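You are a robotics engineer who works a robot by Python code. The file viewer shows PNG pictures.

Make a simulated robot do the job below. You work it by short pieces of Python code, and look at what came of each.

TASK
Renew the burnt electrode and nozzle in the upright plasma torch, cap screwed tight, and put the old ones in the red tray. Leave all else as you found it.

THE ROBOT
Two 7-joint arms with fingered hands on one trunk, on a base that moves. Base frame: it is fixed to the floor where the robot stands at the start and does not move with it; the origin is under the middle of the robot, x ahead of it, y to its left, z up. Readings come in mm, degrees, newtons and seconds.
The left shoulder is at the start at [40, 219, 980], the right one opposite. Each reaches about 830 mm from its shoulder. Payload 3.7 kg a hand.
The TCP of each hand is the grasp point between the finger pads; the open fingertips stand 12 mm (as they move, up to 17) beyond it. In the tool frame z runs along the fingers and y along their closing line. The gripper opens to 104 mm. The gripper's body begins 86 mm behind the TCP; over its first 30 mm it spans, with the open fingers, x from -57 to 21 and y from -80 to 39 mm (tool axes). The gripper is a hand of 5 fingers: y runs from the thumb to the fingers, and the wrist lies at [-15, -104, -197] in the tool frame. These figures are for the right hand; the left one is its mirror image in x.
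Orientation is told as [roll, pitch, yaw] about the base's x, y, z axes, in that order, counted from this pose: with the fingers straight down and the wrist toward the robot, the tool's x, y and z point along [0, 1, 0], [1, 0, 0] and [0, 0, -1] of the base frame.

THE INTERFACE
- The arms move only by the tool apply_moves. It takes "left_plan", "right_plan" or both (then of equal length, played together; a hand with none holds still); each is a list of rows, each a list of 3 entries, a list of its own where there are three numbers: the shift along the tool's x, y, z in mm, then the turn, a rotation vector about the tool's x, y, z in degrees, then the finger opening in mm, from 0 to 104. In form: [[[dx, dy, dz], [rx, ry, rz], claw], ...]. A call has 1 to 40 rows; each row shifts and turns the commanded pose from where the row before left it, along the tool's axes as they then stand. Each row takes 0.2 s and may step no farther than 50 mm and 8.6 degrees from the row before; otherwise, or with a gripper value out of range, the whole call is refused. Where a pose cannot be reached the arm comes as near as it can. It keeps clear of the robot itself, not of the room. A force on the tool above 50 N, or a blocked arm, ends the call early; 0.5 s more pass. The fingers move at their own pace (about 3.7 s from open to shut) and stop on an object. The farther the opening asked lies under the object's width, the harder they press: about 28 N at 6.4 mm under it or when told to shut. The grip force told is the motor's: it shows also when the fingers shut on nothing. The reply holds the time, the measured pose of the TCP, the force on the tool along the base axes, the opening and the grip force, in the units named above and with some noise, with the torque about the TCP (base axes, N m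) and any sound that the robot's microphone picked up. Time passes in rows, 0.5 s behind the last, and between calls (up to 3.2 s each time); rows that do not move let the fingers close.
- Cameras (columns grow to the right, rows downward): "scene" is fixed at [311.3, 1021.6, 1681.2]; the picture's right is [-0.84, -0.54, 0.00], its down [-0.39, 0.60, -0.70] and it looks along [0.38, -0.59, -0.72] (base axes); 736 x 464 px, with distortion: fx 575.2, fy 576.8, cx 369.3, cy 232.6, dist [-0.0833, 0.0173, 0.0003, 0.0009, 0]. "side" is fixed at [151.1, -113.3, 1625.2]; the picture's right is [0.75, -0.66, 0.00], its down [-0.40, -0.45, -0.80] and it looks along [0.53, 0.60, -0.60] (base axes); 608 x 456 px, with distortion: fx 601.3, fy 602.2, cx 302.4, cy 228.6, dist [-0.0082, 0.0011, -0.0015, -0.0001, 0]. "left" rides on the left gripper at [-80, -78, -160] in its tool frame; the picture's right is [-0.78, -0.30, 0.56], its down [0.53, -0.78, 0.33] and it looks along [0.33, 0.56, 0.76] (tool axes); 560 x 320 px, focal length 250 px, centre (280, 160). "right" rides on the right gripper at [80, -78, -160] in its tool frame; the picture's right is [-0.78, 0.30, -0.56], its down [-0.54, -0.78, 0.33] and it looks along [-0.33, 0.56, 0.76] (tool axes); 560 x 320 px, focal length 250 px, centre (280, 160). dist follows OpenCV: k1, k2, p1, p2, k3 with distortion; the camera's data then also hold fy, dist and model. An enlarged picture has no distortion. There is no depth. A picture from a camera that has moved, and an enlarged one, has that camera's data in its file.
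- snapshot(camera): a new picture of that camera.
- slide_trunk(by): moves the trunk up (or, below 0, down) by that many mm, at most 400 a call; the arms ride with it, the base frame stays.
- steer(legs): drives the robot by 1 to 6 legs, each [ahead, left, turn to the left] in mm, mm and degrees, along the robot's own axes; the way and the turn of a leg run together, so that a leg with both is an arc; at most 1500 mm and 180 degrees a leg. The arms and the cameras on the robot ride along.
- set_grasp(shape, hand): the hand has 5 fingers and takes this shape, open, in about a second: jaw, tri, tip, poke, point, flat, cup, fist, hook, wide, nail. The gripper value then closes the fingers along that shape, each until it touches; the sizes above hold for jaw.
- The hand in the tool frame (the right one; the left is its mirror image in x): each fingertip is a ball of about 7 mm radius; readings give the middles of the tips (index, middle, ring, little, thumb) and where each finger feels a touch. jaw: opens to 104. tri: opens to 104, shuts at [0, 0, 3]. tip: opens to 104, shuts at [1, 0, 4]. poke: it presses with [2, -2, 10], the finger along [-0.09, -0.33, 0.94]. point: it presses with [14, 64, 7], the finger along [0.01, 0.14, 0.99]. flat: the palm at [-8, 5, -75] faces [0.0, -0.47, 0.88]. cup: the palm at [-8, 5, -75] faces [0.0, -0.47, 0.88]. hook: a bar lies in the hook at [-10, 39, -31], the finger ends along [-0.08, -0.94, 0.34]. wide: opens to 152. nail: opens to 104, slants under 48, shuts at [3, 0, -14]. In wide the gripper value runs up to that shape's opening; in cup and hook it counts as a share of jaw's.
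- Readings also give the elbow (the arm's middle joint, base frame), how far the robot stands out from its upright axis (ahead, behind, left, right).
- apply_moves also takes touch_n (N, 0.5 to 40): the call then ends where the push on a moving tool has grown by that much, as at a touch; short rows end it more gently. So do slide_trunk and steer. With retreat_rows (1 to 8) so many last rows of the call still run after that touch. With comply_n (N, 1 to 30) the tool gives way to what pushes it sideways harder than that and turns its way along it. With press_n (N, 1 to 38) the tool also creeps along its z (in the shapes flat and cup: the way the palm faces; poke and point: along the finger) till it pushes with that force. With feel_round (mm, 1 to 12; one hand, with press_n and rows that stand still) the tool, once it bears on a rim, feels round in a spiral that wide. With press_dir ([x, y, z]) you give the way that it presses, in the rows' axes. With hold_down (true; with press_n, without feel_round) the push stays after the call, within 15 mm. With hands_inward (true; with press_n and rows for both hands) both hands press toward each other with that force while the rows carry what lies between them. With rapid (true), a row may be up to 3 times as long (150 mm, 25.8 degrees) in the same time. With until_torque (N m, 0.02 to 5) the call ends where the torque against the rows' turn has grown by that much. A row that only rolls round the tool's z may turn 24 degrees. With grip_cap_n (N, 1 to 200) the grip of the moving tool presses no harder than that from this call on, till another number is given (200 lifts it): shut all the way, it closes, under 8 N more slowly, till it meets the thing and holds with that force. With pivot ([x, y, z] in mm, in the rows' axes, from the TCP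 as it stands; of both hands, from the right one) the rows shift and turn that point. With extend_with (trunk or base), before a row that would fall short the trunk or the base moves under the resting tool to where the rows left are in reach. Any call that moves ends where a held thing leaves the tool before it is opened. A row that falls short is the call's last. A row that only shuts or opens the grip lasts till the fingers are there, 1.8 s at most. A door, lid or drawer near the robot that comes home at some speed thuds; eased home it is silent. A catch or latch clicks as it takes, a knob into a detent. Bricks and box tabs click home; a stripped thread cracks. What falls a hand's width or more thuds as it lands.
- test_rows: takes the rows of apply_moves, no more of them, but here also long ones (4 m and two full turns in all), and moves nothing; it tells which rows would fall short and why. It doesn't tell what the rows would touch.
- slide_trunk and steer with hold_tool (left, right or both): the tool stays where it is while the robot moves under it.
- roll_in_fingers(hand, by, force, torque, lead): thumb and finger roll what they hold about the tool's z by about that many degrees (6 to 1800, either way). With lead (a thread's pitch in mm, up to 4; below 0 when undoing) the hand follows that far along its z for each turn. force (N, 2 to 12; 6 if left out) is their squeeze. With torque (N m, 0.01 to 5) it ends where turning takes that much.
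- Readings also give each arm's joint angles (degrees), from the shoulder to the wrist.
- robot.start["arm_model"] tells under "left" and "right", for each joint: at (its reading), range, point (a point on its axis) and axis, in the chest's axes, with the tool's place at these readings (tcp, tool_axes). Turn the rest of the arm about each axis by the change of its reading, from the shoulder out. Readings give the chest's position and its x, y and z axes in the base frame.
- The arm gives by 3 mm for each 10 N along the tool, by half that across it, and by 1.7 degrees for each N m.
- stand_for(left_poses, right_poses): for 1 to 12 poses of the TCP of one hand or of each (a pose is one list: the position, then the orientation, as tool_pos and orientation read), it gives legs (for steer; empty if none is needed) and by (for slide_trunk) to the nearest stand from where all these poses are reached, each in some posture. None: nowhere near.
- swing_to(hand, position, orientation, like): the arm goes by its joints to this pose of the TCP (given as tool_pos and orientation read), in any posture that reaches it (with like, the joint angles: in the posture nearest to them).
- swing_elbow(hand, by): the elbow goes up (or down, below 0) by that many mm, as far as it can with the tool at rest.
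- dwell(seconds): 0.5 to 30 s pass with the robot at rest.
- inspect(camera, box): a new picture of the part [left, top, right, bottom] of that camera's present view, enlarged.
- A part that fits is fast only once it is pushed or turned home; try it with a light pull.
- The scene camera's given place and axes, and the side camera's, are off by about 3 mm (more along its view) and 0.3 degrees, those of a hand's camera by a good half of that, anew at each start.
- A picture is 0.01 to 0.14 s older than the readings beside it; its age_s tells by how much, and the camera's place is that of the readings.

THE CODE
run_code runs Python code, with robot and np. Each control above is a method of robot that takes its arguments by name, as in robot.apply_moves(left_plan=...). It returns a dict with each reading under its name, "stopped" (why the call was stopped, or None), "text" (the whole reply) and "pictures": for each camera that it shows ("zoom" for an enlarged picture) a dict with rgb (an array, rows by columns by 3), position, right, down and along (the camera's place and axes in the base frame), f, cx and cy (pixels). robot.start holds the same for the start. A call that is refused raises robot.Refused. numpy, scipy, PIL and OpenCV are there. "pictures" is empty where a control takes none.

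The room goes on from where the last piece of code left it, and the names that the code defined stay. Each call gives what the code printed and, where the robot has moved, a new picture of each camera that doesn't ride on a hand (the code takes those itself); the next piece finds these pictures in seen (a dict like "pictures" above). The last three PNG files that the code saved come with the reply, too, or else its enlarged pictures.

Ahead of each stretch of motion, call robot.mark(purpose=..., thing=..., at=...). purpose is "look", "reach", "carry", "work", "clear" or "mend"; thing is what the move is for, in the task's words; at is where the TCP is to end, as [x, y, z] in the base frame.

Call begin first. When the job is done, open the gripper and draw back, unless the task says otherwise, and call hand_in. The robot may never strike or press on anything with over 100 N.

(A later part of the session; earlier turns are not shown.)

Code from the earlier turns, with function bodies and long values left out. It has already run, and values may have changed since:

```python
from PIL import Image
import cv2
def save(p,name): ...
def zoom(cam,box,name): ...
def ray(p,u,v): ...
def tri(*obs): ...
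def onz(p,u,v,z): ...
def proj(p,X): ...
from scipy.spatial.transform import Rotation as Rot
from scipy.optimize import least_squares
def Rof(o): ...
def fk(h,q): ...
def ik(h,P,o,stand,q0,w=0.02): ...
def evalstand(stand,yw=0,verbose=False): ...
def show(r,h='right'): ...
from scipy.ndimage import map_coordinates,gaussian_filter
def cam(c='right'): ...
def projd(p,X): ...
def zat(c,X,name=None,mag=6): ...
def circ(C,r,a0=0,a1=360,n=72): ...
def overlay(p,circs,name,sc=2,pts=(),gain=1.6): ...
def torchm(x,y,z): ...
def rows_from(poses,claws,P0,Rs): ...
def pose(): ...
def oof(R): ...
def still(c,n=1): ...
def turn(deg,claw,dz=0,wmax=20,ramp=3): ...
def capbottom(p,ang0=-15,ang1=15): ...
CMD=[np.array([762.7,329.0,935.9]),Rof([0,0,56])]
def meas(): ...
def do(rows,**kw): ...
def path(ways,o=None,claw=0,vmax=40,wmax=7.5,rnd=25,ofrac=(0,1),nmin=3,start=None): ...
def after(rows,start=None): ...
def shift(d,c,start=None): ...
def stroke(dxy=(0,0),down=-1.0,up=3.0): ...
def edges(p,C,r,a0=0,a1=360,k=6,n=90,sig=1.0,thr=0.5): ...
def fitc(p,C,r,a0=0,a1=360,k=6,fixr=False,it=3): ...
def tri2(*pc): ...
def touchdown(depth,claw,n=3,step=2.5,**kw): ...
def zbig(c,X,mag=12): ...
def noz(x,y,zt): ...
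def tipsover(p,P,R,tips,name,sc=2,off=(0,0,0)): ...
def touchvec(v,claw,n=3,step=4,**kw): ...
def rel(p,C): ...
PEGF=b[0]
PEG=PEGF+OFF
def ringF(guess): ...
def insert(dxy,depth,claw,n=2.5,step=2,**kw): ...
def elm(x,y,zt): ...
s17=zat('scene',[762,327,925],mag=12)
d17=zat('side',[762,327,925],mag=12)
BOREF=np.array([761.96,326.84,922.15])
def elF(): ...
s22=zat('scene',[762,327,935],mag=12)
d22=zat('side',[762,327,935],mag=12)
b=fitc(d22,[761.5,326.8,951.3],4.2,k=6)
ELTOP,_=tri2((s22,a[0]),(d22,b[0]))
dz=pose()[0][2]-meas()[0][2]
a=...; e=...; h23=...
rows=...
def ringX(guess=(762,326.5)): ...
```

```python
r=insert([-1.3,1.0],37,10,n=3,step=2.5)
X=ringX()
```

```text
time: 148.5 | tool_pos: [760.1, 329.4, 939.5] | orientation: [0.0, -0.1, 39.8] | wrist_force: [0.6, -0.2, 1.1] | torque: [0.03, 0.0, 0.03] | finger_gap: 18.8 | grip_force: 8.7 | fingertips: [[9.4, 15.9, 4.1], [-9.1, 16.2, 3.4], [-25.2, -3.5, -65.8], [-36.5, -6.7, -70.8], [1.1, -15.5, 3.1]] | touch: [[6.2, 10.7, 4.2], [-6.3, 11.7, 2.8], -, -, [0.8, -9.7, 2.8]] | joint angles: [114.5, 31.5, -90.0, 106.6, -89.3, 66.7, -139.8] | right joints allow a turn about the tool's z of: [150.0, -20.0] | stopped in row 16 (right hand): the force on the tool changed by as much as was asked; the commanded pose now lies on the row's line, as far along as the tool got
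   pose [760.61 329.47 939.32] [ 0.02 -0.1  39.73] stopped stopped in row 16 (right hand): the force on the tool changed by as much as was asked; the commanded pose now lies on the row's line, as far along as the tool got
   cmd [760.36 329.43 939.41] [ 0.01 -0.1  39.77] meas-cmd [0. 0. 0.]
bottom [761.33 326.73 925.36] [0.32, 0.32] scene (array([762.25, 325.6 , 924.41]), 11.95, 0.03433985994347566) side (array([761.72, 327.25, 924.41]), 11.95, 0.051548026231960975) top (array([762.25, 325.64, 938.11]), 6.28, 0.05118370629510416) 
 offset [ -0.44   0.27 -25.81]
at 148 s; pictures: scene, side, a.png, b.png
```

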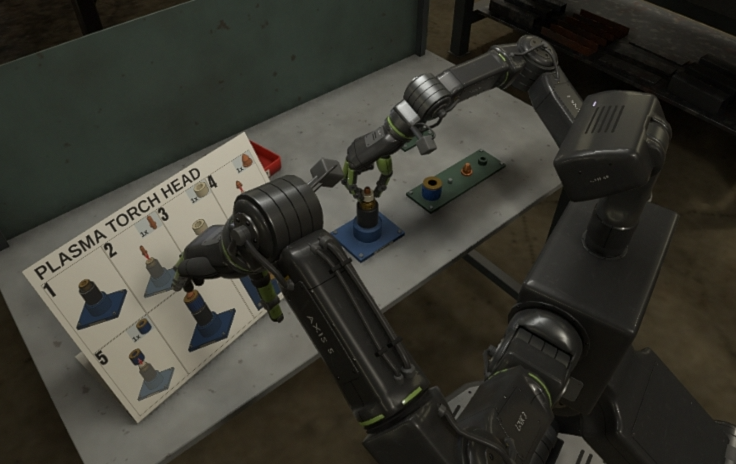

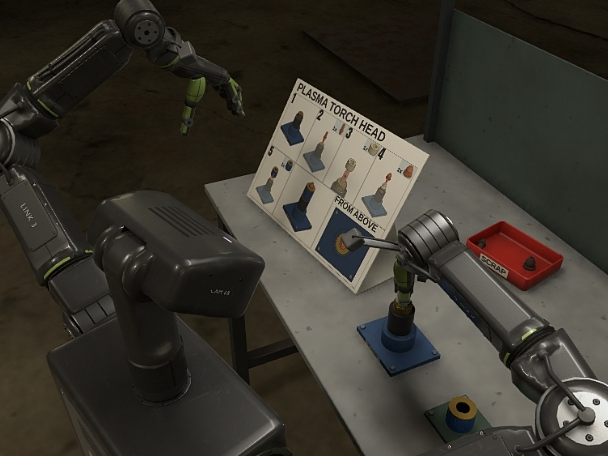

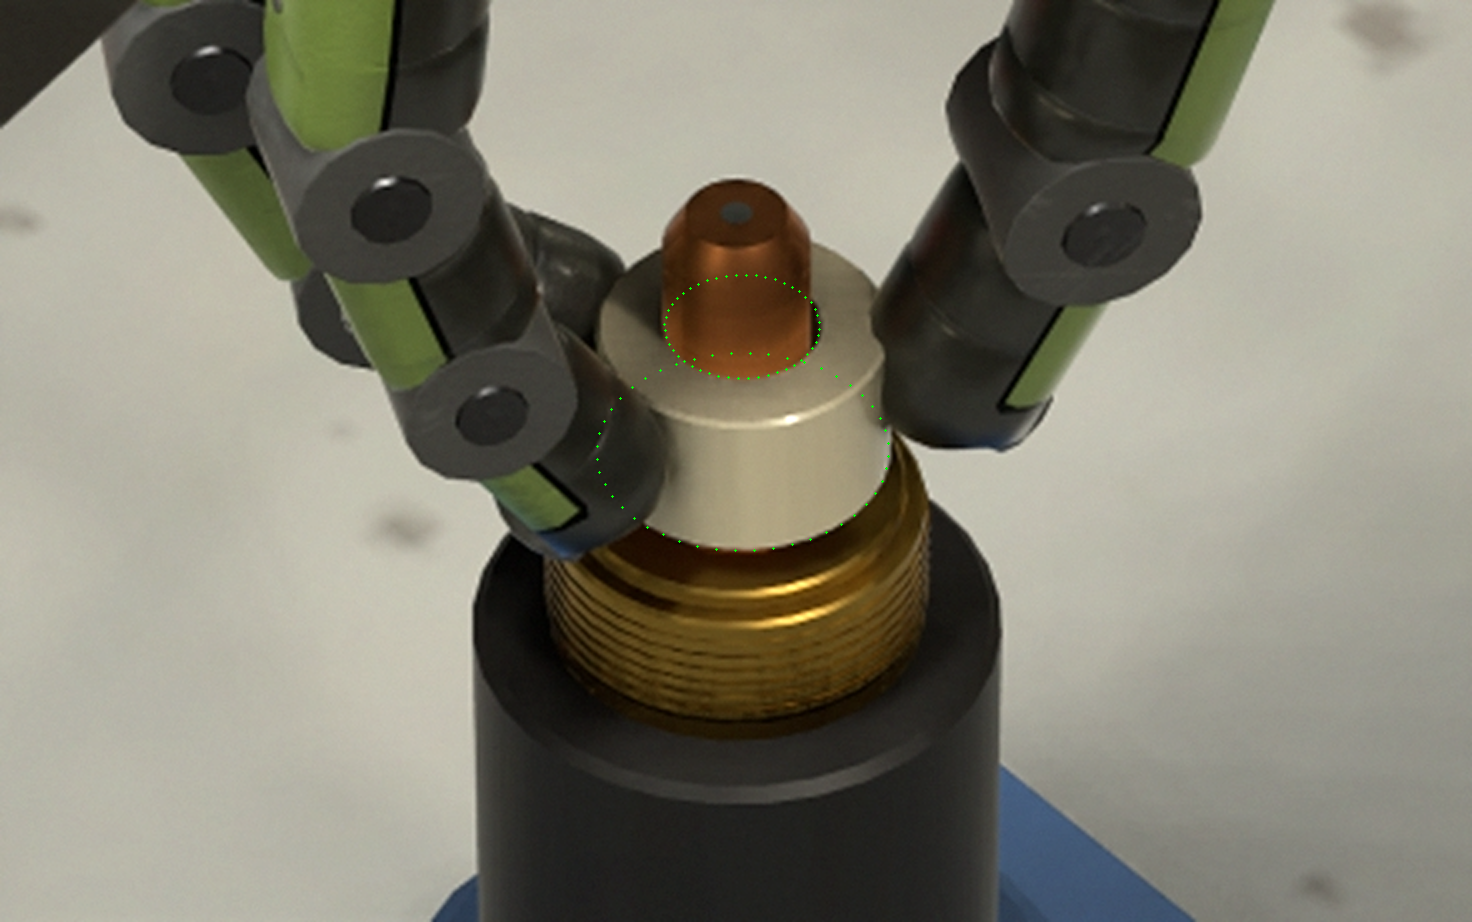

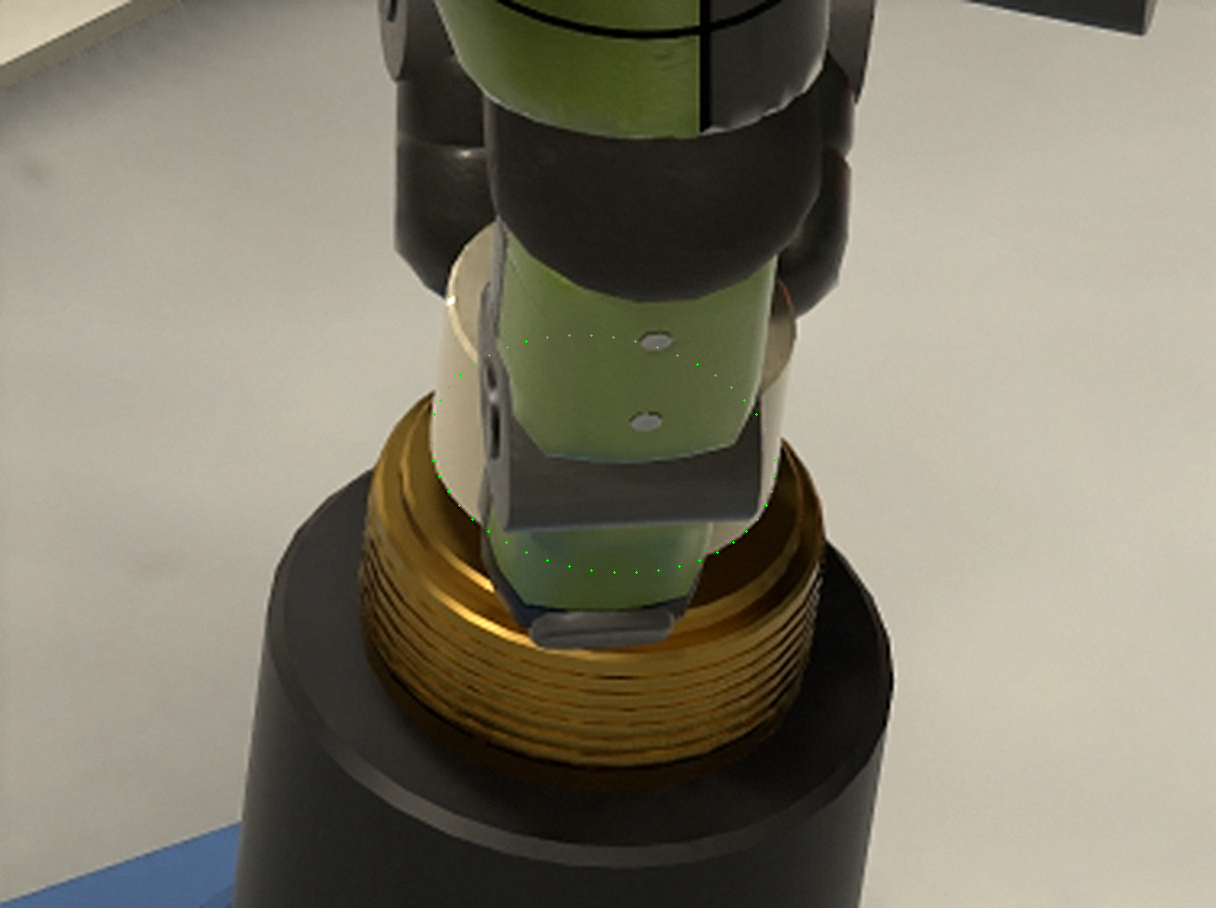

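```python
robot.mark(purpose='clear',thing='swirl ring',at=[761,330,990])
r=do(still(33))
robot.mark(purpose='reach',thing='new nozzle',at=[674,44,844])
rows=shift([0,0,5],33)+shift([0,0,12],33)
rows+=path([[CMD[0][0],CMD[0][1],1000],[674.8,45.6,935],[674.8,45.6,844]],[0,-3,13],claw=33,rnd=[17,45],ofrac=(0.08,0.8),start=after(rows))
r=do(rows)
s25=zat('scene',[762,327,935],mag=12);d25=zat('side',[762,327,935],mag=12)
a=fitc(s25,[762,326.8,951.3],4.2,k=6);b=fitc(d25,[761.5,326.8,951.3],4.2,k=6);ELTOP,_=tri2((s25,a[0]),(d25,b[0]));print('el',ELTOP,_)
a=fitc(s25,[762,326.8,939],11.95,k=6);b=fitc(d25,[761.5,326.8,939],11.95,k=6);RT,_=tri2((s25,a[0]),(d25,b[0]));print('ring',RT,_)
save(s25,'c.png')
def noz(x,y,zt): return [([x,y,zt],4.5),([x,y,zt-11.8],10),([x,y,zt-21],13),([x,y,zt-25],13)]
NZF=np.array([675.15,40.3,851.3])
s26=zat('scene',NZF-[0,0,10],mag=12);h26=zat('right',[675.5,44.6,843],mag=4)
dz=pose()[0][2]-meas()[0][2]
a=fitc(h26,[675.5,44.6,854.5-25+dz],13,-100,60,k=14,fixr=True,it=4);print(a,rel(h26,a[0]));overlay(h26,noz(*(a[0]+[0,0,25])),'b.png');overlay(s26,noz(*NZF),'a.png')
```

```text
time: 149.8 | tool_pos: [760.1, 329.4, 939.1] | orientation: [-0.1, 0.0, 39.8] | wrist_force: [0.1, 0.2, 0.1] | mean force: [0.28, -0.05, 0.27] | torque: [-0.03, 0.02, 0.01] | finger_gap: 33.6 | grip_force: 0.0 | fingertips: [[8.8, 23.3, 4.5], [-9.0, 23.4, 3.4], [-25.2, -6.2, -57.5], [-37.4, -8.4, -64.0], [0.2, -24.2, 3.2]] | joint angles: [114.5, 31.5, -90.0, 106.6, -89.3, 66.7, -139.8] | right joints allow a turn about the tool's z of: [150.0, -20.0]
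   pose [760.66 329.57 938.99] [ 0.   -0.07 39.74] stopped None
   cmd [760.9  331.6  939.41] [ 0.  0. 40.] meas-cmd [-0.52 -2.12 -0.36]
time: 153.9 | tool_pos: [674.8, 43.0, 844.4] | orientation: [0.2, -2.6, 12.8] | wrist_force: [-0.3, 0.5, 0.8] | torque: [0.04, 0.01, 0.01] | finger_gap: 33.7 | grip_force: 0.2 | fingertips: [[8.8, 23.3, 4.5], [-9.0, 23.4, 3.4], [-24.9, -7.0, -54.7], [-35.7, -7.9, -61.4], [0.2, -24.2, 3.2]] | joint angles: [106.5, 91.4, -92.8, 138.1, -103.2, 66.9, -142.2] | right joints allow a turn about the tool's z of: [330.0, -20.0]
   pose [675.14  42.81 842.73] [ 0.18 -2.79 12.65] stopped None
   cmd [674.8  45.6 844. ] [ 0. -3. 13.] meas-cmd [ 0.17 -2.7  -0.43]
el [761.74 327.   951.16] [0.27, 0.27]
ring [761.26 326.66 938.74] [0.28, 0.28]
(array([675.93,  42.93, 828.67]), 13, 0.03426146012449571) [-0.1   0.12 14.09]
at 154 s; pictures: scene, side, c.png, b.png, a.png
```

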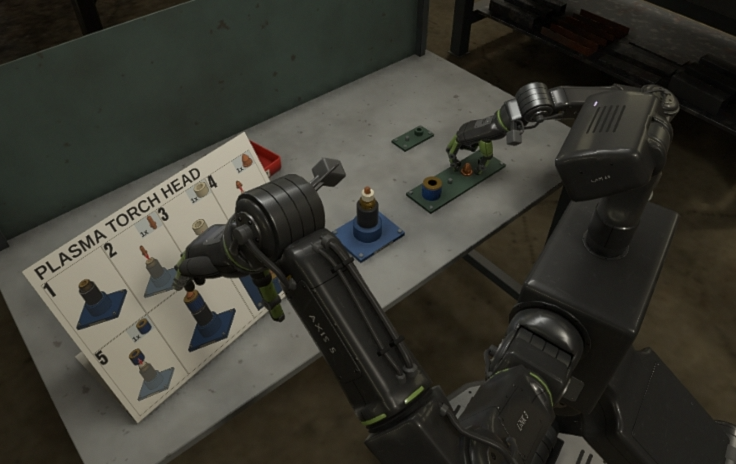

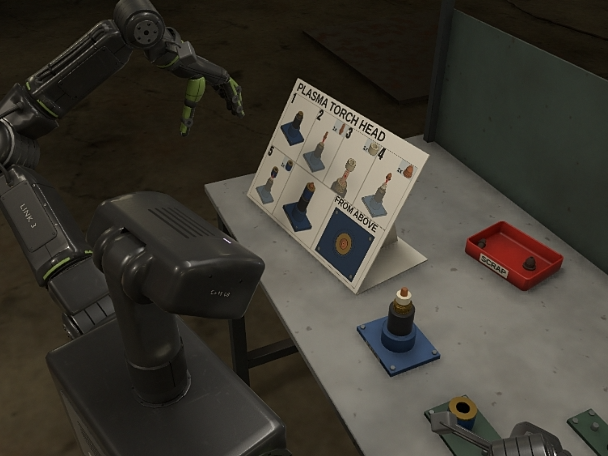

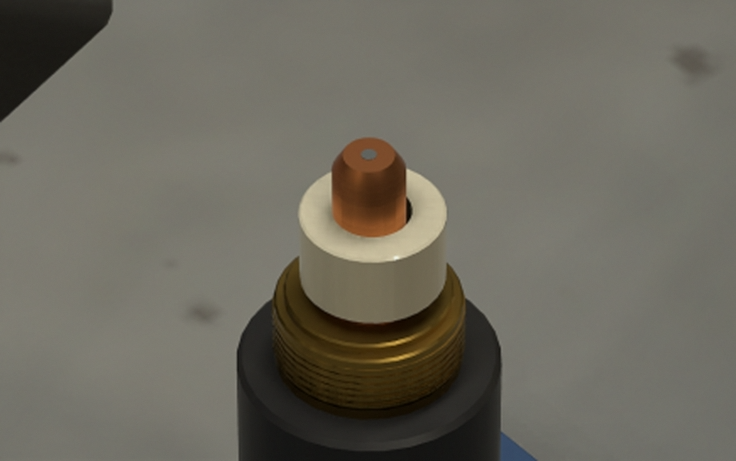

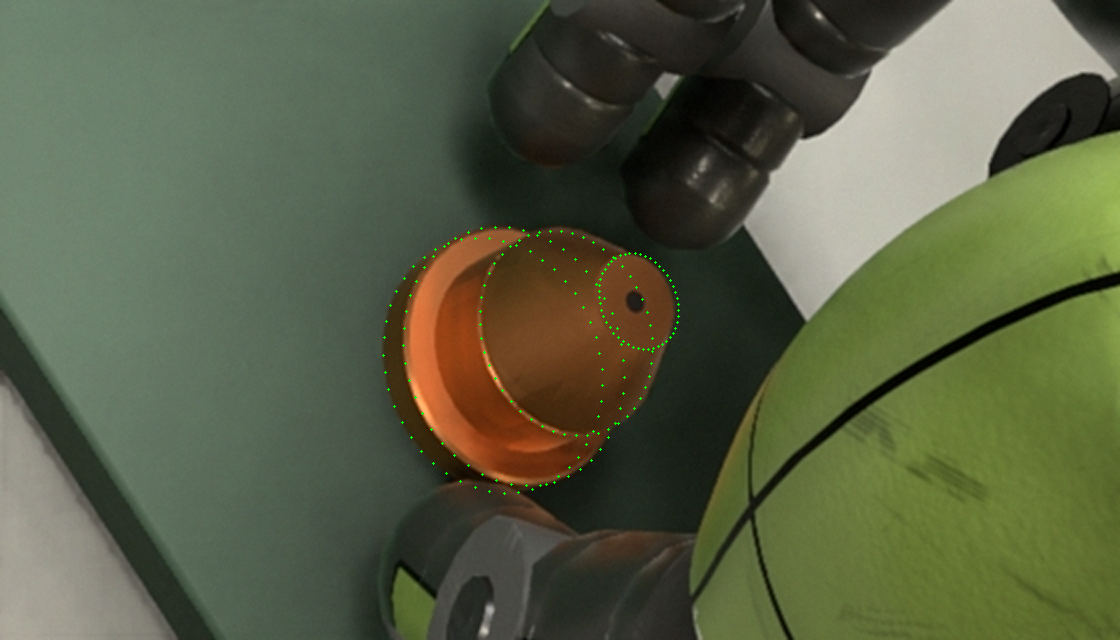

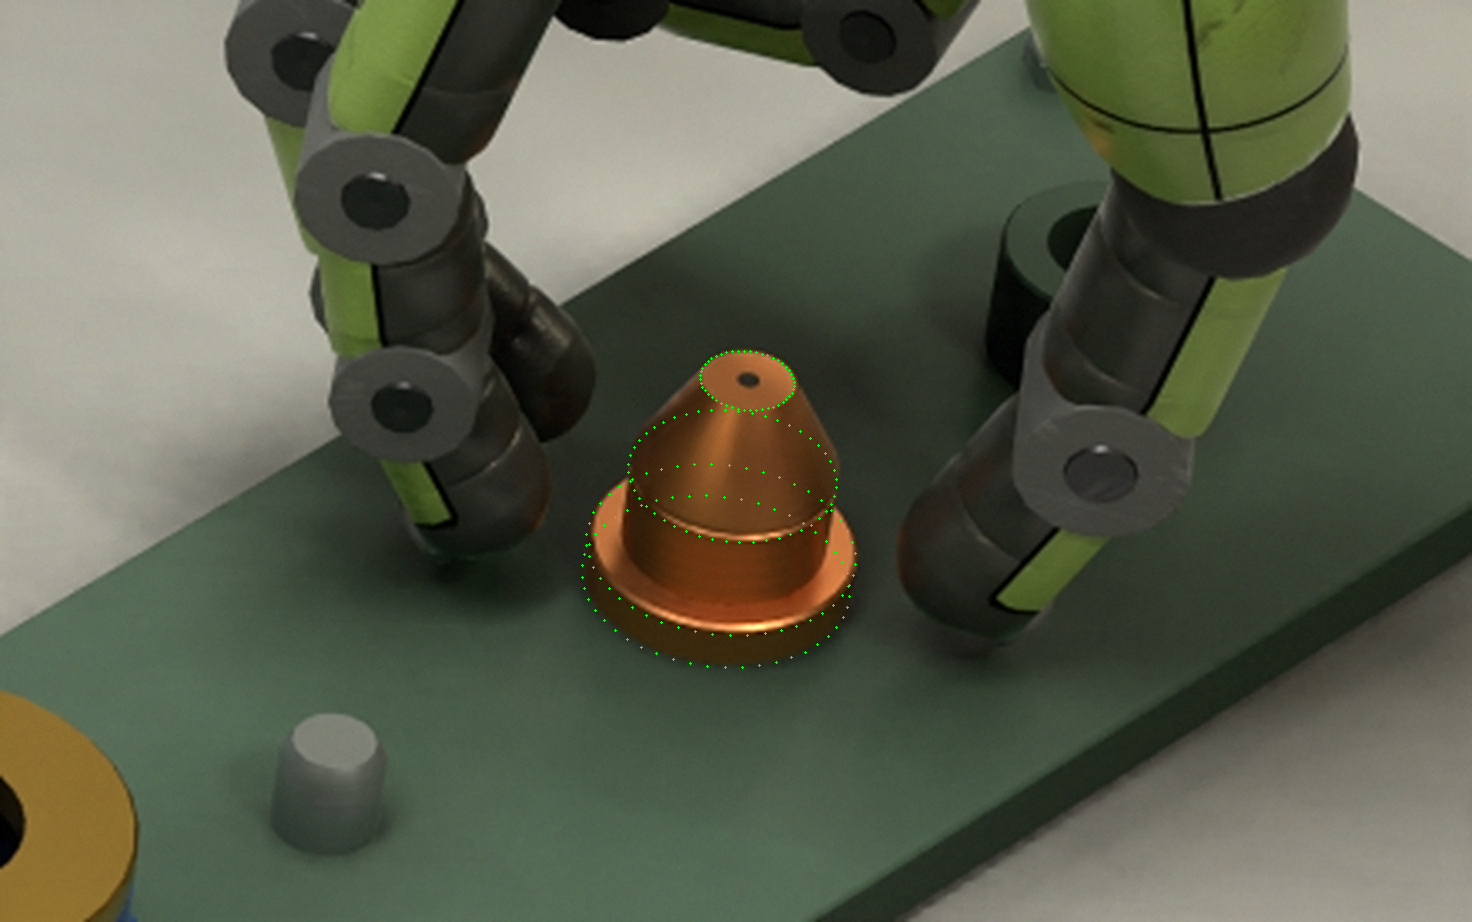

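```python
r=do(still(6),grip_cap_n=7)
s26=zat('scene',NZF-[0,0,10],mag=12);h27=zat('right',[675.5,44.6,843],mag=4)
overlay(h27,noz(*(a[0]+[0,0,25]+h27['position']-h26['position'])),'b.png');overlay(s26,noz(*NZF),'a.png')
```

```text
time: 155.0 | tool_pos: [675.3, 43.1, 844.4] | orientation: [0.2, -2.6, 12.8] | wrist_force: [0.3, -0.7, 0.7] | mean force: [-0.17, 0.12, 0.35] | torque: [-0.02, -0.03, -0.01] | finger_gap: 15.9 | grip_force: 4.9 | fingertips: [[9.2, 13.9, 4.0], [-8.8, 15.1, 4.1], [-25.2, -7.5, -59.8], [-35.4, -7.8, -66.1], [-0.3, -14.6, 2.7]] | touch: [[4.6, 9.1, 3.1], [-4.7, 11.9, 8.9], -, -, [-0.9, -10.2, 4.2]] | joint angles: [106.4, 91.3, -92.8, 138.0, -103.3, 66.9, -142.2] | right joints allow a turn about the tool's z of: [330.0, -20.0]
   pose [675.71  42.84 842.81] [ 0.15 -2.81 12.65] stopped None
   cmd [674.8  45.6 844. ] [ 0. -3. 13.] meas-cmd [ 0.7  -2.63 -0.4 ]
at 155 s; pictures: scene, side, b.png, a.png
```

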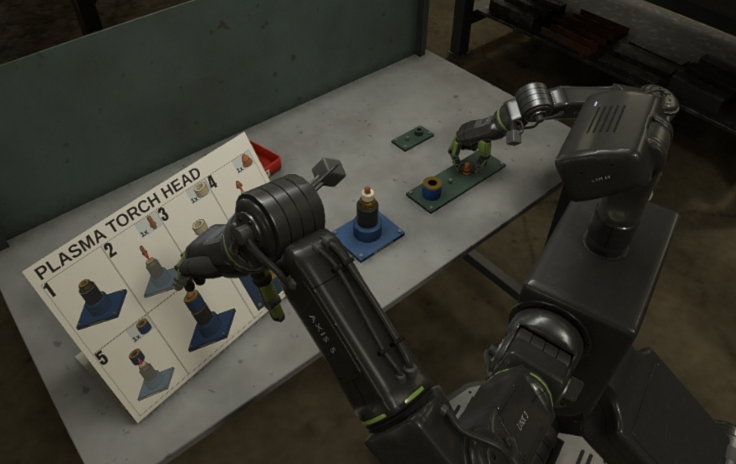

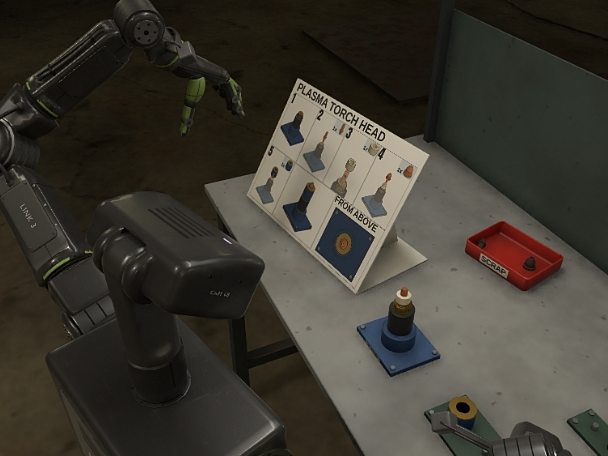

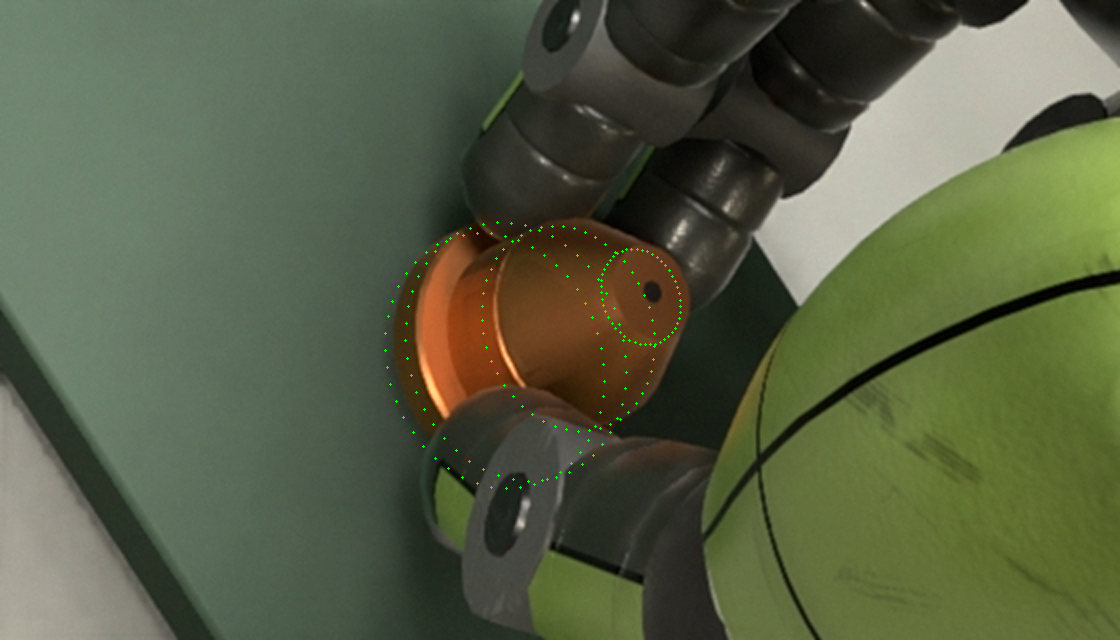

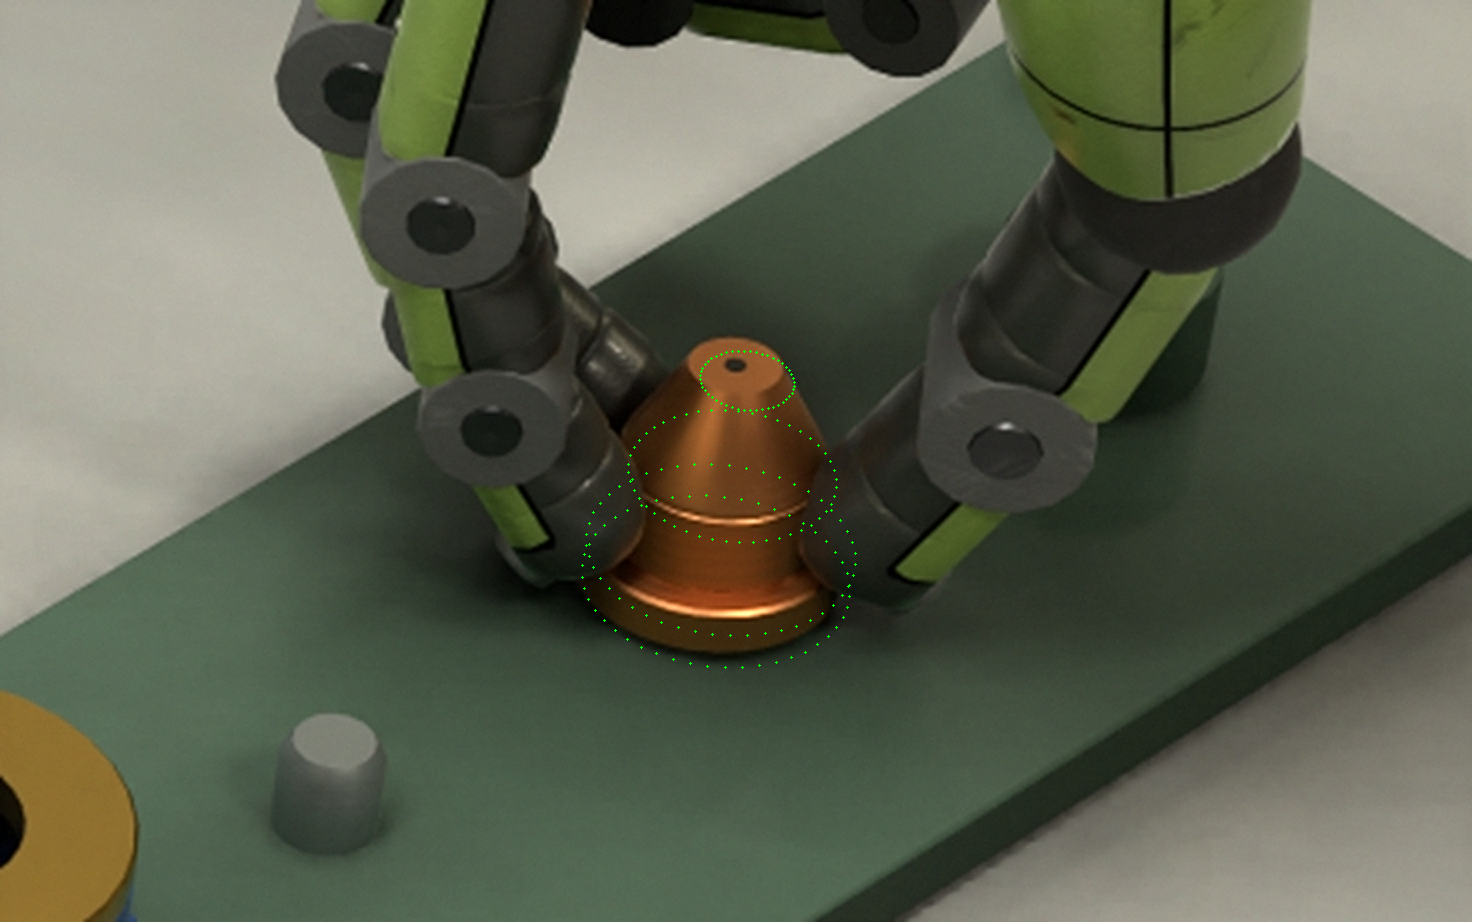

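```python
robot.mark(purpose='carry',thing='new nozzle',at=[761,330,956])
rows=[]
for d in (2,4,6,8): rows+=shift([0,0,d],6)
r=do(rows)
s27=zat('scene',NZF+[0,0,5],'c.png',mag=10)
if 10<r['right_finger_gap']<20 and r['right_grip_force']>3:
    rows=path([[674.8,45.6,940],[761.1,331.4,1018],[761.1,331.4,977]],[0,-6,40],claw=6,ofrac=(0.2,0.92),rnd=[35,20])
    r=do(rows)
    s28=zat('scene',[762,327,965],'a.png',mag=12);d28=zat('side',[762,327,965],'b.png',mag=12);h28=zat('right',[762,330,975],'c.png',mag=4)
```

```text
time: 156.4 | tool_pos: [674.6, 42.4, 862.0] | orientation: [0.2, -2.6, 12.8] | wrist_force: [0.2, -0.2, -0.4] | torque: [0.02, 0.02, 0.03] | finger_gap: 15.4 | grip_force: 4.9 | fingertips: [[9.2, 13.9, 4.0], [-8.8, 15.1, 4.1], [-25.3, -6.1, -62.9], [-36.8, -5.5, -69.0], [-0.3, -14.6, 2.7]] | touch: [[4.4, 8.7, 4.2], [-4.9, 10.6, 8.7], -, -, [-1.5, -10.1, 4.6]] | joint angles: [108.3, 90.8, -90.0, 137.4, -99.6, 69.9, -143.0] | right joints allow a turn about the tool's z of: [320.0, -20.0]
   pose [673.51  43.74 862.58] [ 0.07 -2.78 12.67] stopped None
   cmd [674.8  45.6 864. ] [ 0. -3. 13.] meas-cmd [-0.75 -2.53 -1.71]
time: 159.4 | tool_pos: [761.2, 330.3, 975.2] | orientation: [0.1, -5.7, 39.7] | wrist_force: [0.6, -0.8, -1.4] | torque: [-0.01, 0.01, 0.04] | finger_gap: 15.7 | grip_force: 5.2 | fingertips: [[7.8, 12.8, 4.3], [-9.6, 14.0, 3.5], [-25.5, -4.9, -64.1], [-36.6, -5.5, -70.3], [0.4, -16.1, 2.2]] | touch: [[3.1, 8.9, 3.2], [-5.6, 11.4, 8.6], -, -, [0.7, -9.9, 4.1]] | joint angles: [116.2, 33.7, -87.0, 108.1, -90.3, 65.6, -138.8] | right joints allow a turn about the tool's z of: [160.0, -20.0]
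   pose [761.81 330.62 974.47] [ 0.14 -5.65 39.71] stopped None
   cmd [761.1 331.4 977. ] [ 0. -6. 40.] meas-cmd [ 0.41 -0.94 -2.17]
at 159 s; pictures: scene, side, a.png, b.png, c.png
```

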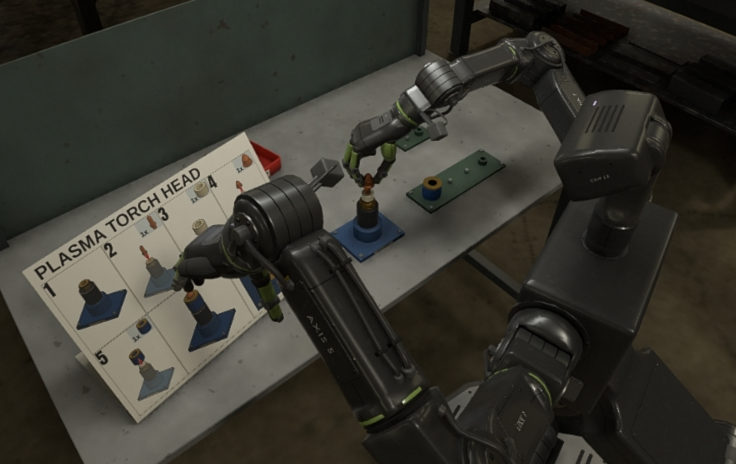

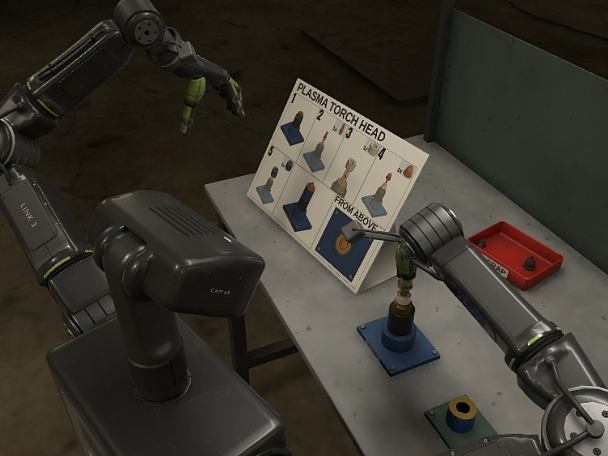

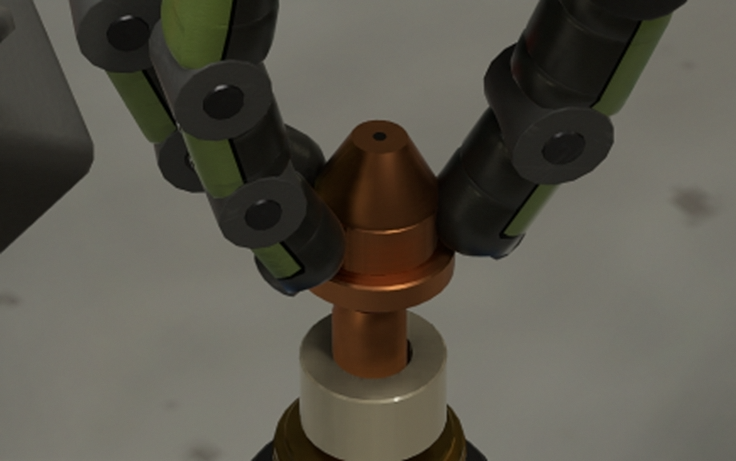

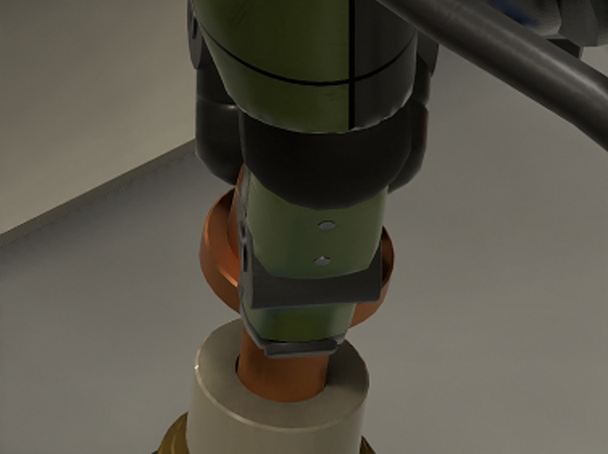

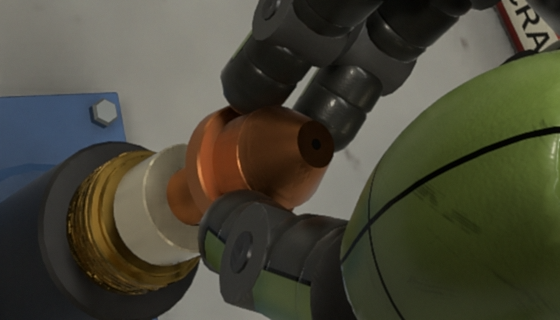

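```python
def nozX(s,d,guess,zb):
    a=fitc(s,[*guess,zb],13,-40,75,k=5,fixr=True,it=4);b=fitc(d,[*guess,zb],13,-95,95,k=8,fixr=True,it=4)
    t=fitc(s,a[0]+[0,0,25],4.5,k=6,fixr=True)
    X,_=tri2((s,a[0]),(d,b[0]));print('bottom',X,_,'scene',a,'side',b,'top',t,'\n offset',X-ELTOP)
    overlay(s,[a[:2],t[:2]],'a.png');overlay(d,[b[:2]],'b.png');return X
g=onz(s28,375,259,957.8);print(g)
X=nozX(s28,d28,g[:2],957.8)
```

```text
[761.91 325.14 957.8 ]
bottom [761.53 325.19 957.95] [0.27, 0.27] scene (array([761.93, 324.81, 957.8 ]), 13, 0.041623124920269206) side (array([761.3 , 325.22, 957.8 ]), 13, 0.09159768990106087) top (array([761.58, 324.72, 982.8 ]), 4.5, 0.03854619504973256) 
 offset [-0.21 -1.81  6.8 ]
at 159 s; pictures: a.png, b.png
```

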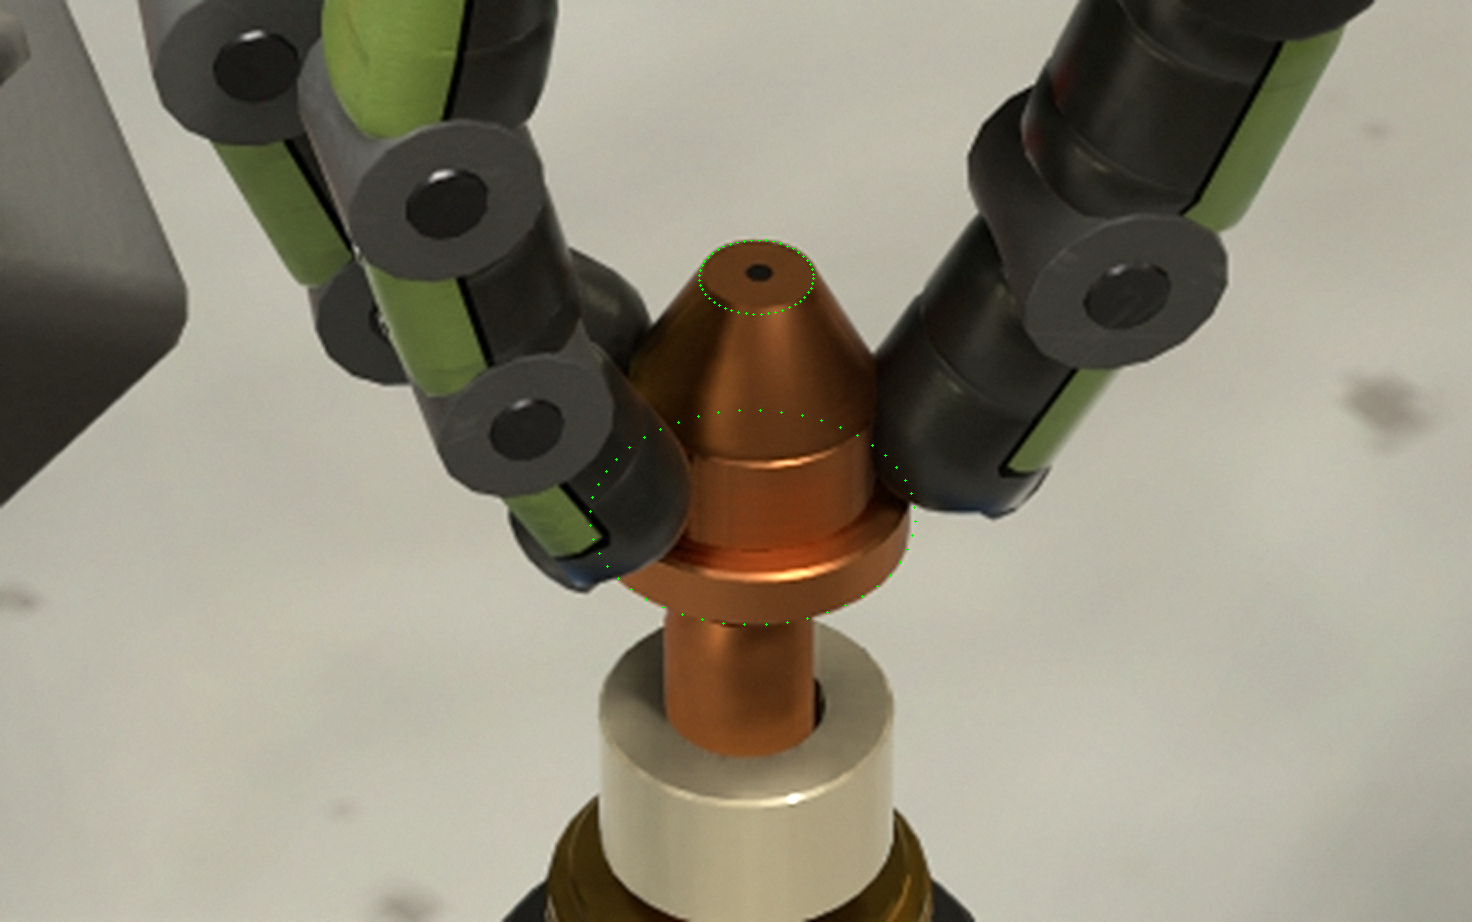

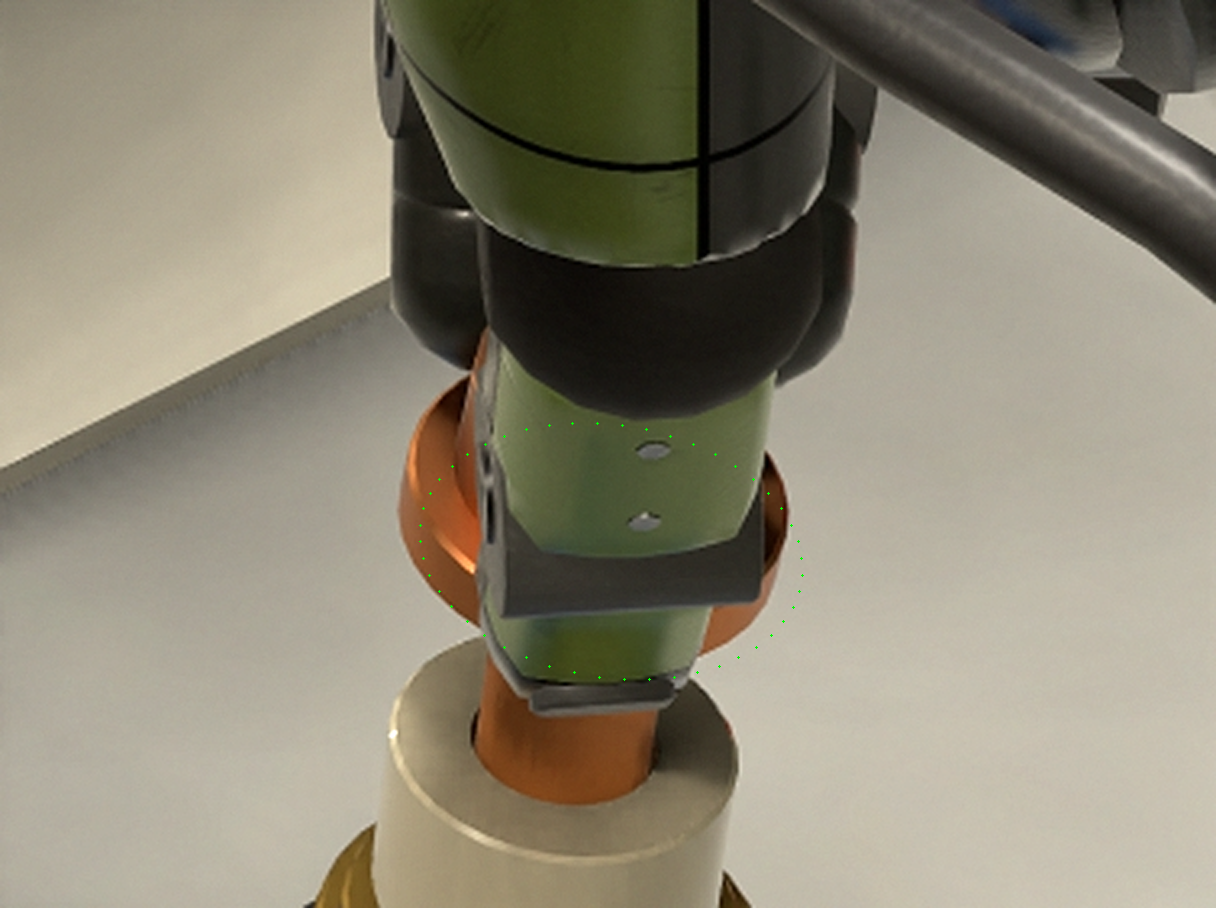

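```python
def tcirc(x,h,r,a0,a1,n,az):
    R=Rot.from_rotvec([x[3],x[4],0],degrees=True).as_matrix();a=np.radians(np.linspace(a0,a1,n)+az)
    return x[:3]+np.c_[r*np.cos(a),r*np.sin(a),h+0*a]@R.T
def fitmodel(x0,views,ks=(6,4,2.5,2.5)):
    x=np.array(x0,float)
    ims=[np.stack([gaussian_filter(np.sqrt(p['rgb'][...,c].astype(float))*12,1.) for c in range(3)],-1) for p,_,_ in views]
    for k in ks:
        obs=[]
        for (p,off,arcs),im in zip(views,ims):
            d=p['position']-x[:3];az=np.degrees(np.arctan2(d[1],d[0]))
            for h,r,a0,a1 in arcs:
                n=max(6,int(abs(a1-a0)*r/60));uv=proj(p,tcirc(x,h,r,a0,a1,n,az)+off);t=proj(p,tcirc(x,h,r,a0+.5,a1+.5,n,az)+off)-uv
                t/=np.linalg.norm(t,axis=1)[:,None];nn=np.c_[t[:,1],-t[:,0]];s=np.arange(-k,k+.01,.2);E=[];W=[]
                for q,m in zip(uv,nn):
                    pts=q+s[:,None]*m;pr=np.stack([map_coordinates(im[...,c],[pts[:,1],pts[:,0]],order=1) for c in range(3)],-1)
                    g=gaussian_filter(np.linalg.norm(np.gradient(pr,axis=0),axis=1)*5,3);i=np.argmax(g);E.append(pts[i]);W.append(float(0<i<len(s)-1 and g[i]>.5))
                obs.append((p,off,h,r,a0,a1,n,az,np.array(E),nn,np.array(W)))
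        f=lambda x:np.concatenate([((proj(p,tcirc(x,h,r,a0,a1,n,az)+off)-E)*nn).sum(1)*W for p,off,h,r,a0,a1,n,az,E,nn,W in obs])
        s=least_squares(f,x,loss='cauchy',f_scale=0.7);x=s.x
    return x,np.median(abs(s.fun))
def showmodel(x,view,name,sc=2):
    p,off,arcs=view;im=cv2.resize(np.clip(p['rgb'].astype(float)*1.6,0,255).astype(np.uint8),None,fx=sc,fy=sc,interpolation=cv2.INTER_CUBIC)
    d=p['position']-x[:3];az=np.degrees(np.arctan2(d[1],d[0]))
    for h,r,a0,a1 in arcs:
        for u,v in proj(p,tcirc(x,h,r,a0,a1,max(6,int(abs(a1-a0)*r/80)),az)+off): cv2.circle(im,(int(round((u+.5)*sc-.5)),int(round((v+.5)*sc-.5))),1,(0,255,0),-1)
    Image.fromarray(im).save(name)
def rayoff(p,C,X):
    o,d=ray(p,*proj(p,C));return o+d*((X-o)@d)-X
OS=rayoff(s17,[762.1,326.91,922.5],BOREF);OD=rayoff(d17,[761.23,326.55,922.5],BOREF)
def nviews(s,d): return [(s,OS,[(0,13,-50,85),(25,4.5,-180,180),(4,13,-40,70),(13.3,10,-25,60)]),(d,OD,[(0,13,-95,-45),(0,13,40,90),(4,13,-125,-95),(4,13,95,112)])]
X0,_=tri((s28,375,262),(d28,295.5,263.5));print(X0)
x,res=fitmodel([*X0,0,0],nviews(s28,d28));print(x,res,x[:3]-ELTOP)
for v,n in zip(nviews(s28,d28),'ab'): showmodel(x,v,n+'.png')
```

```text
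[760.9  326.79 958.93]
[760.95 326.85 958.78   4.52   0.58] 0.22369519358765508 [-0.78 -0.15  7.63]
at 159 s; pictures: a.png, b.png
```

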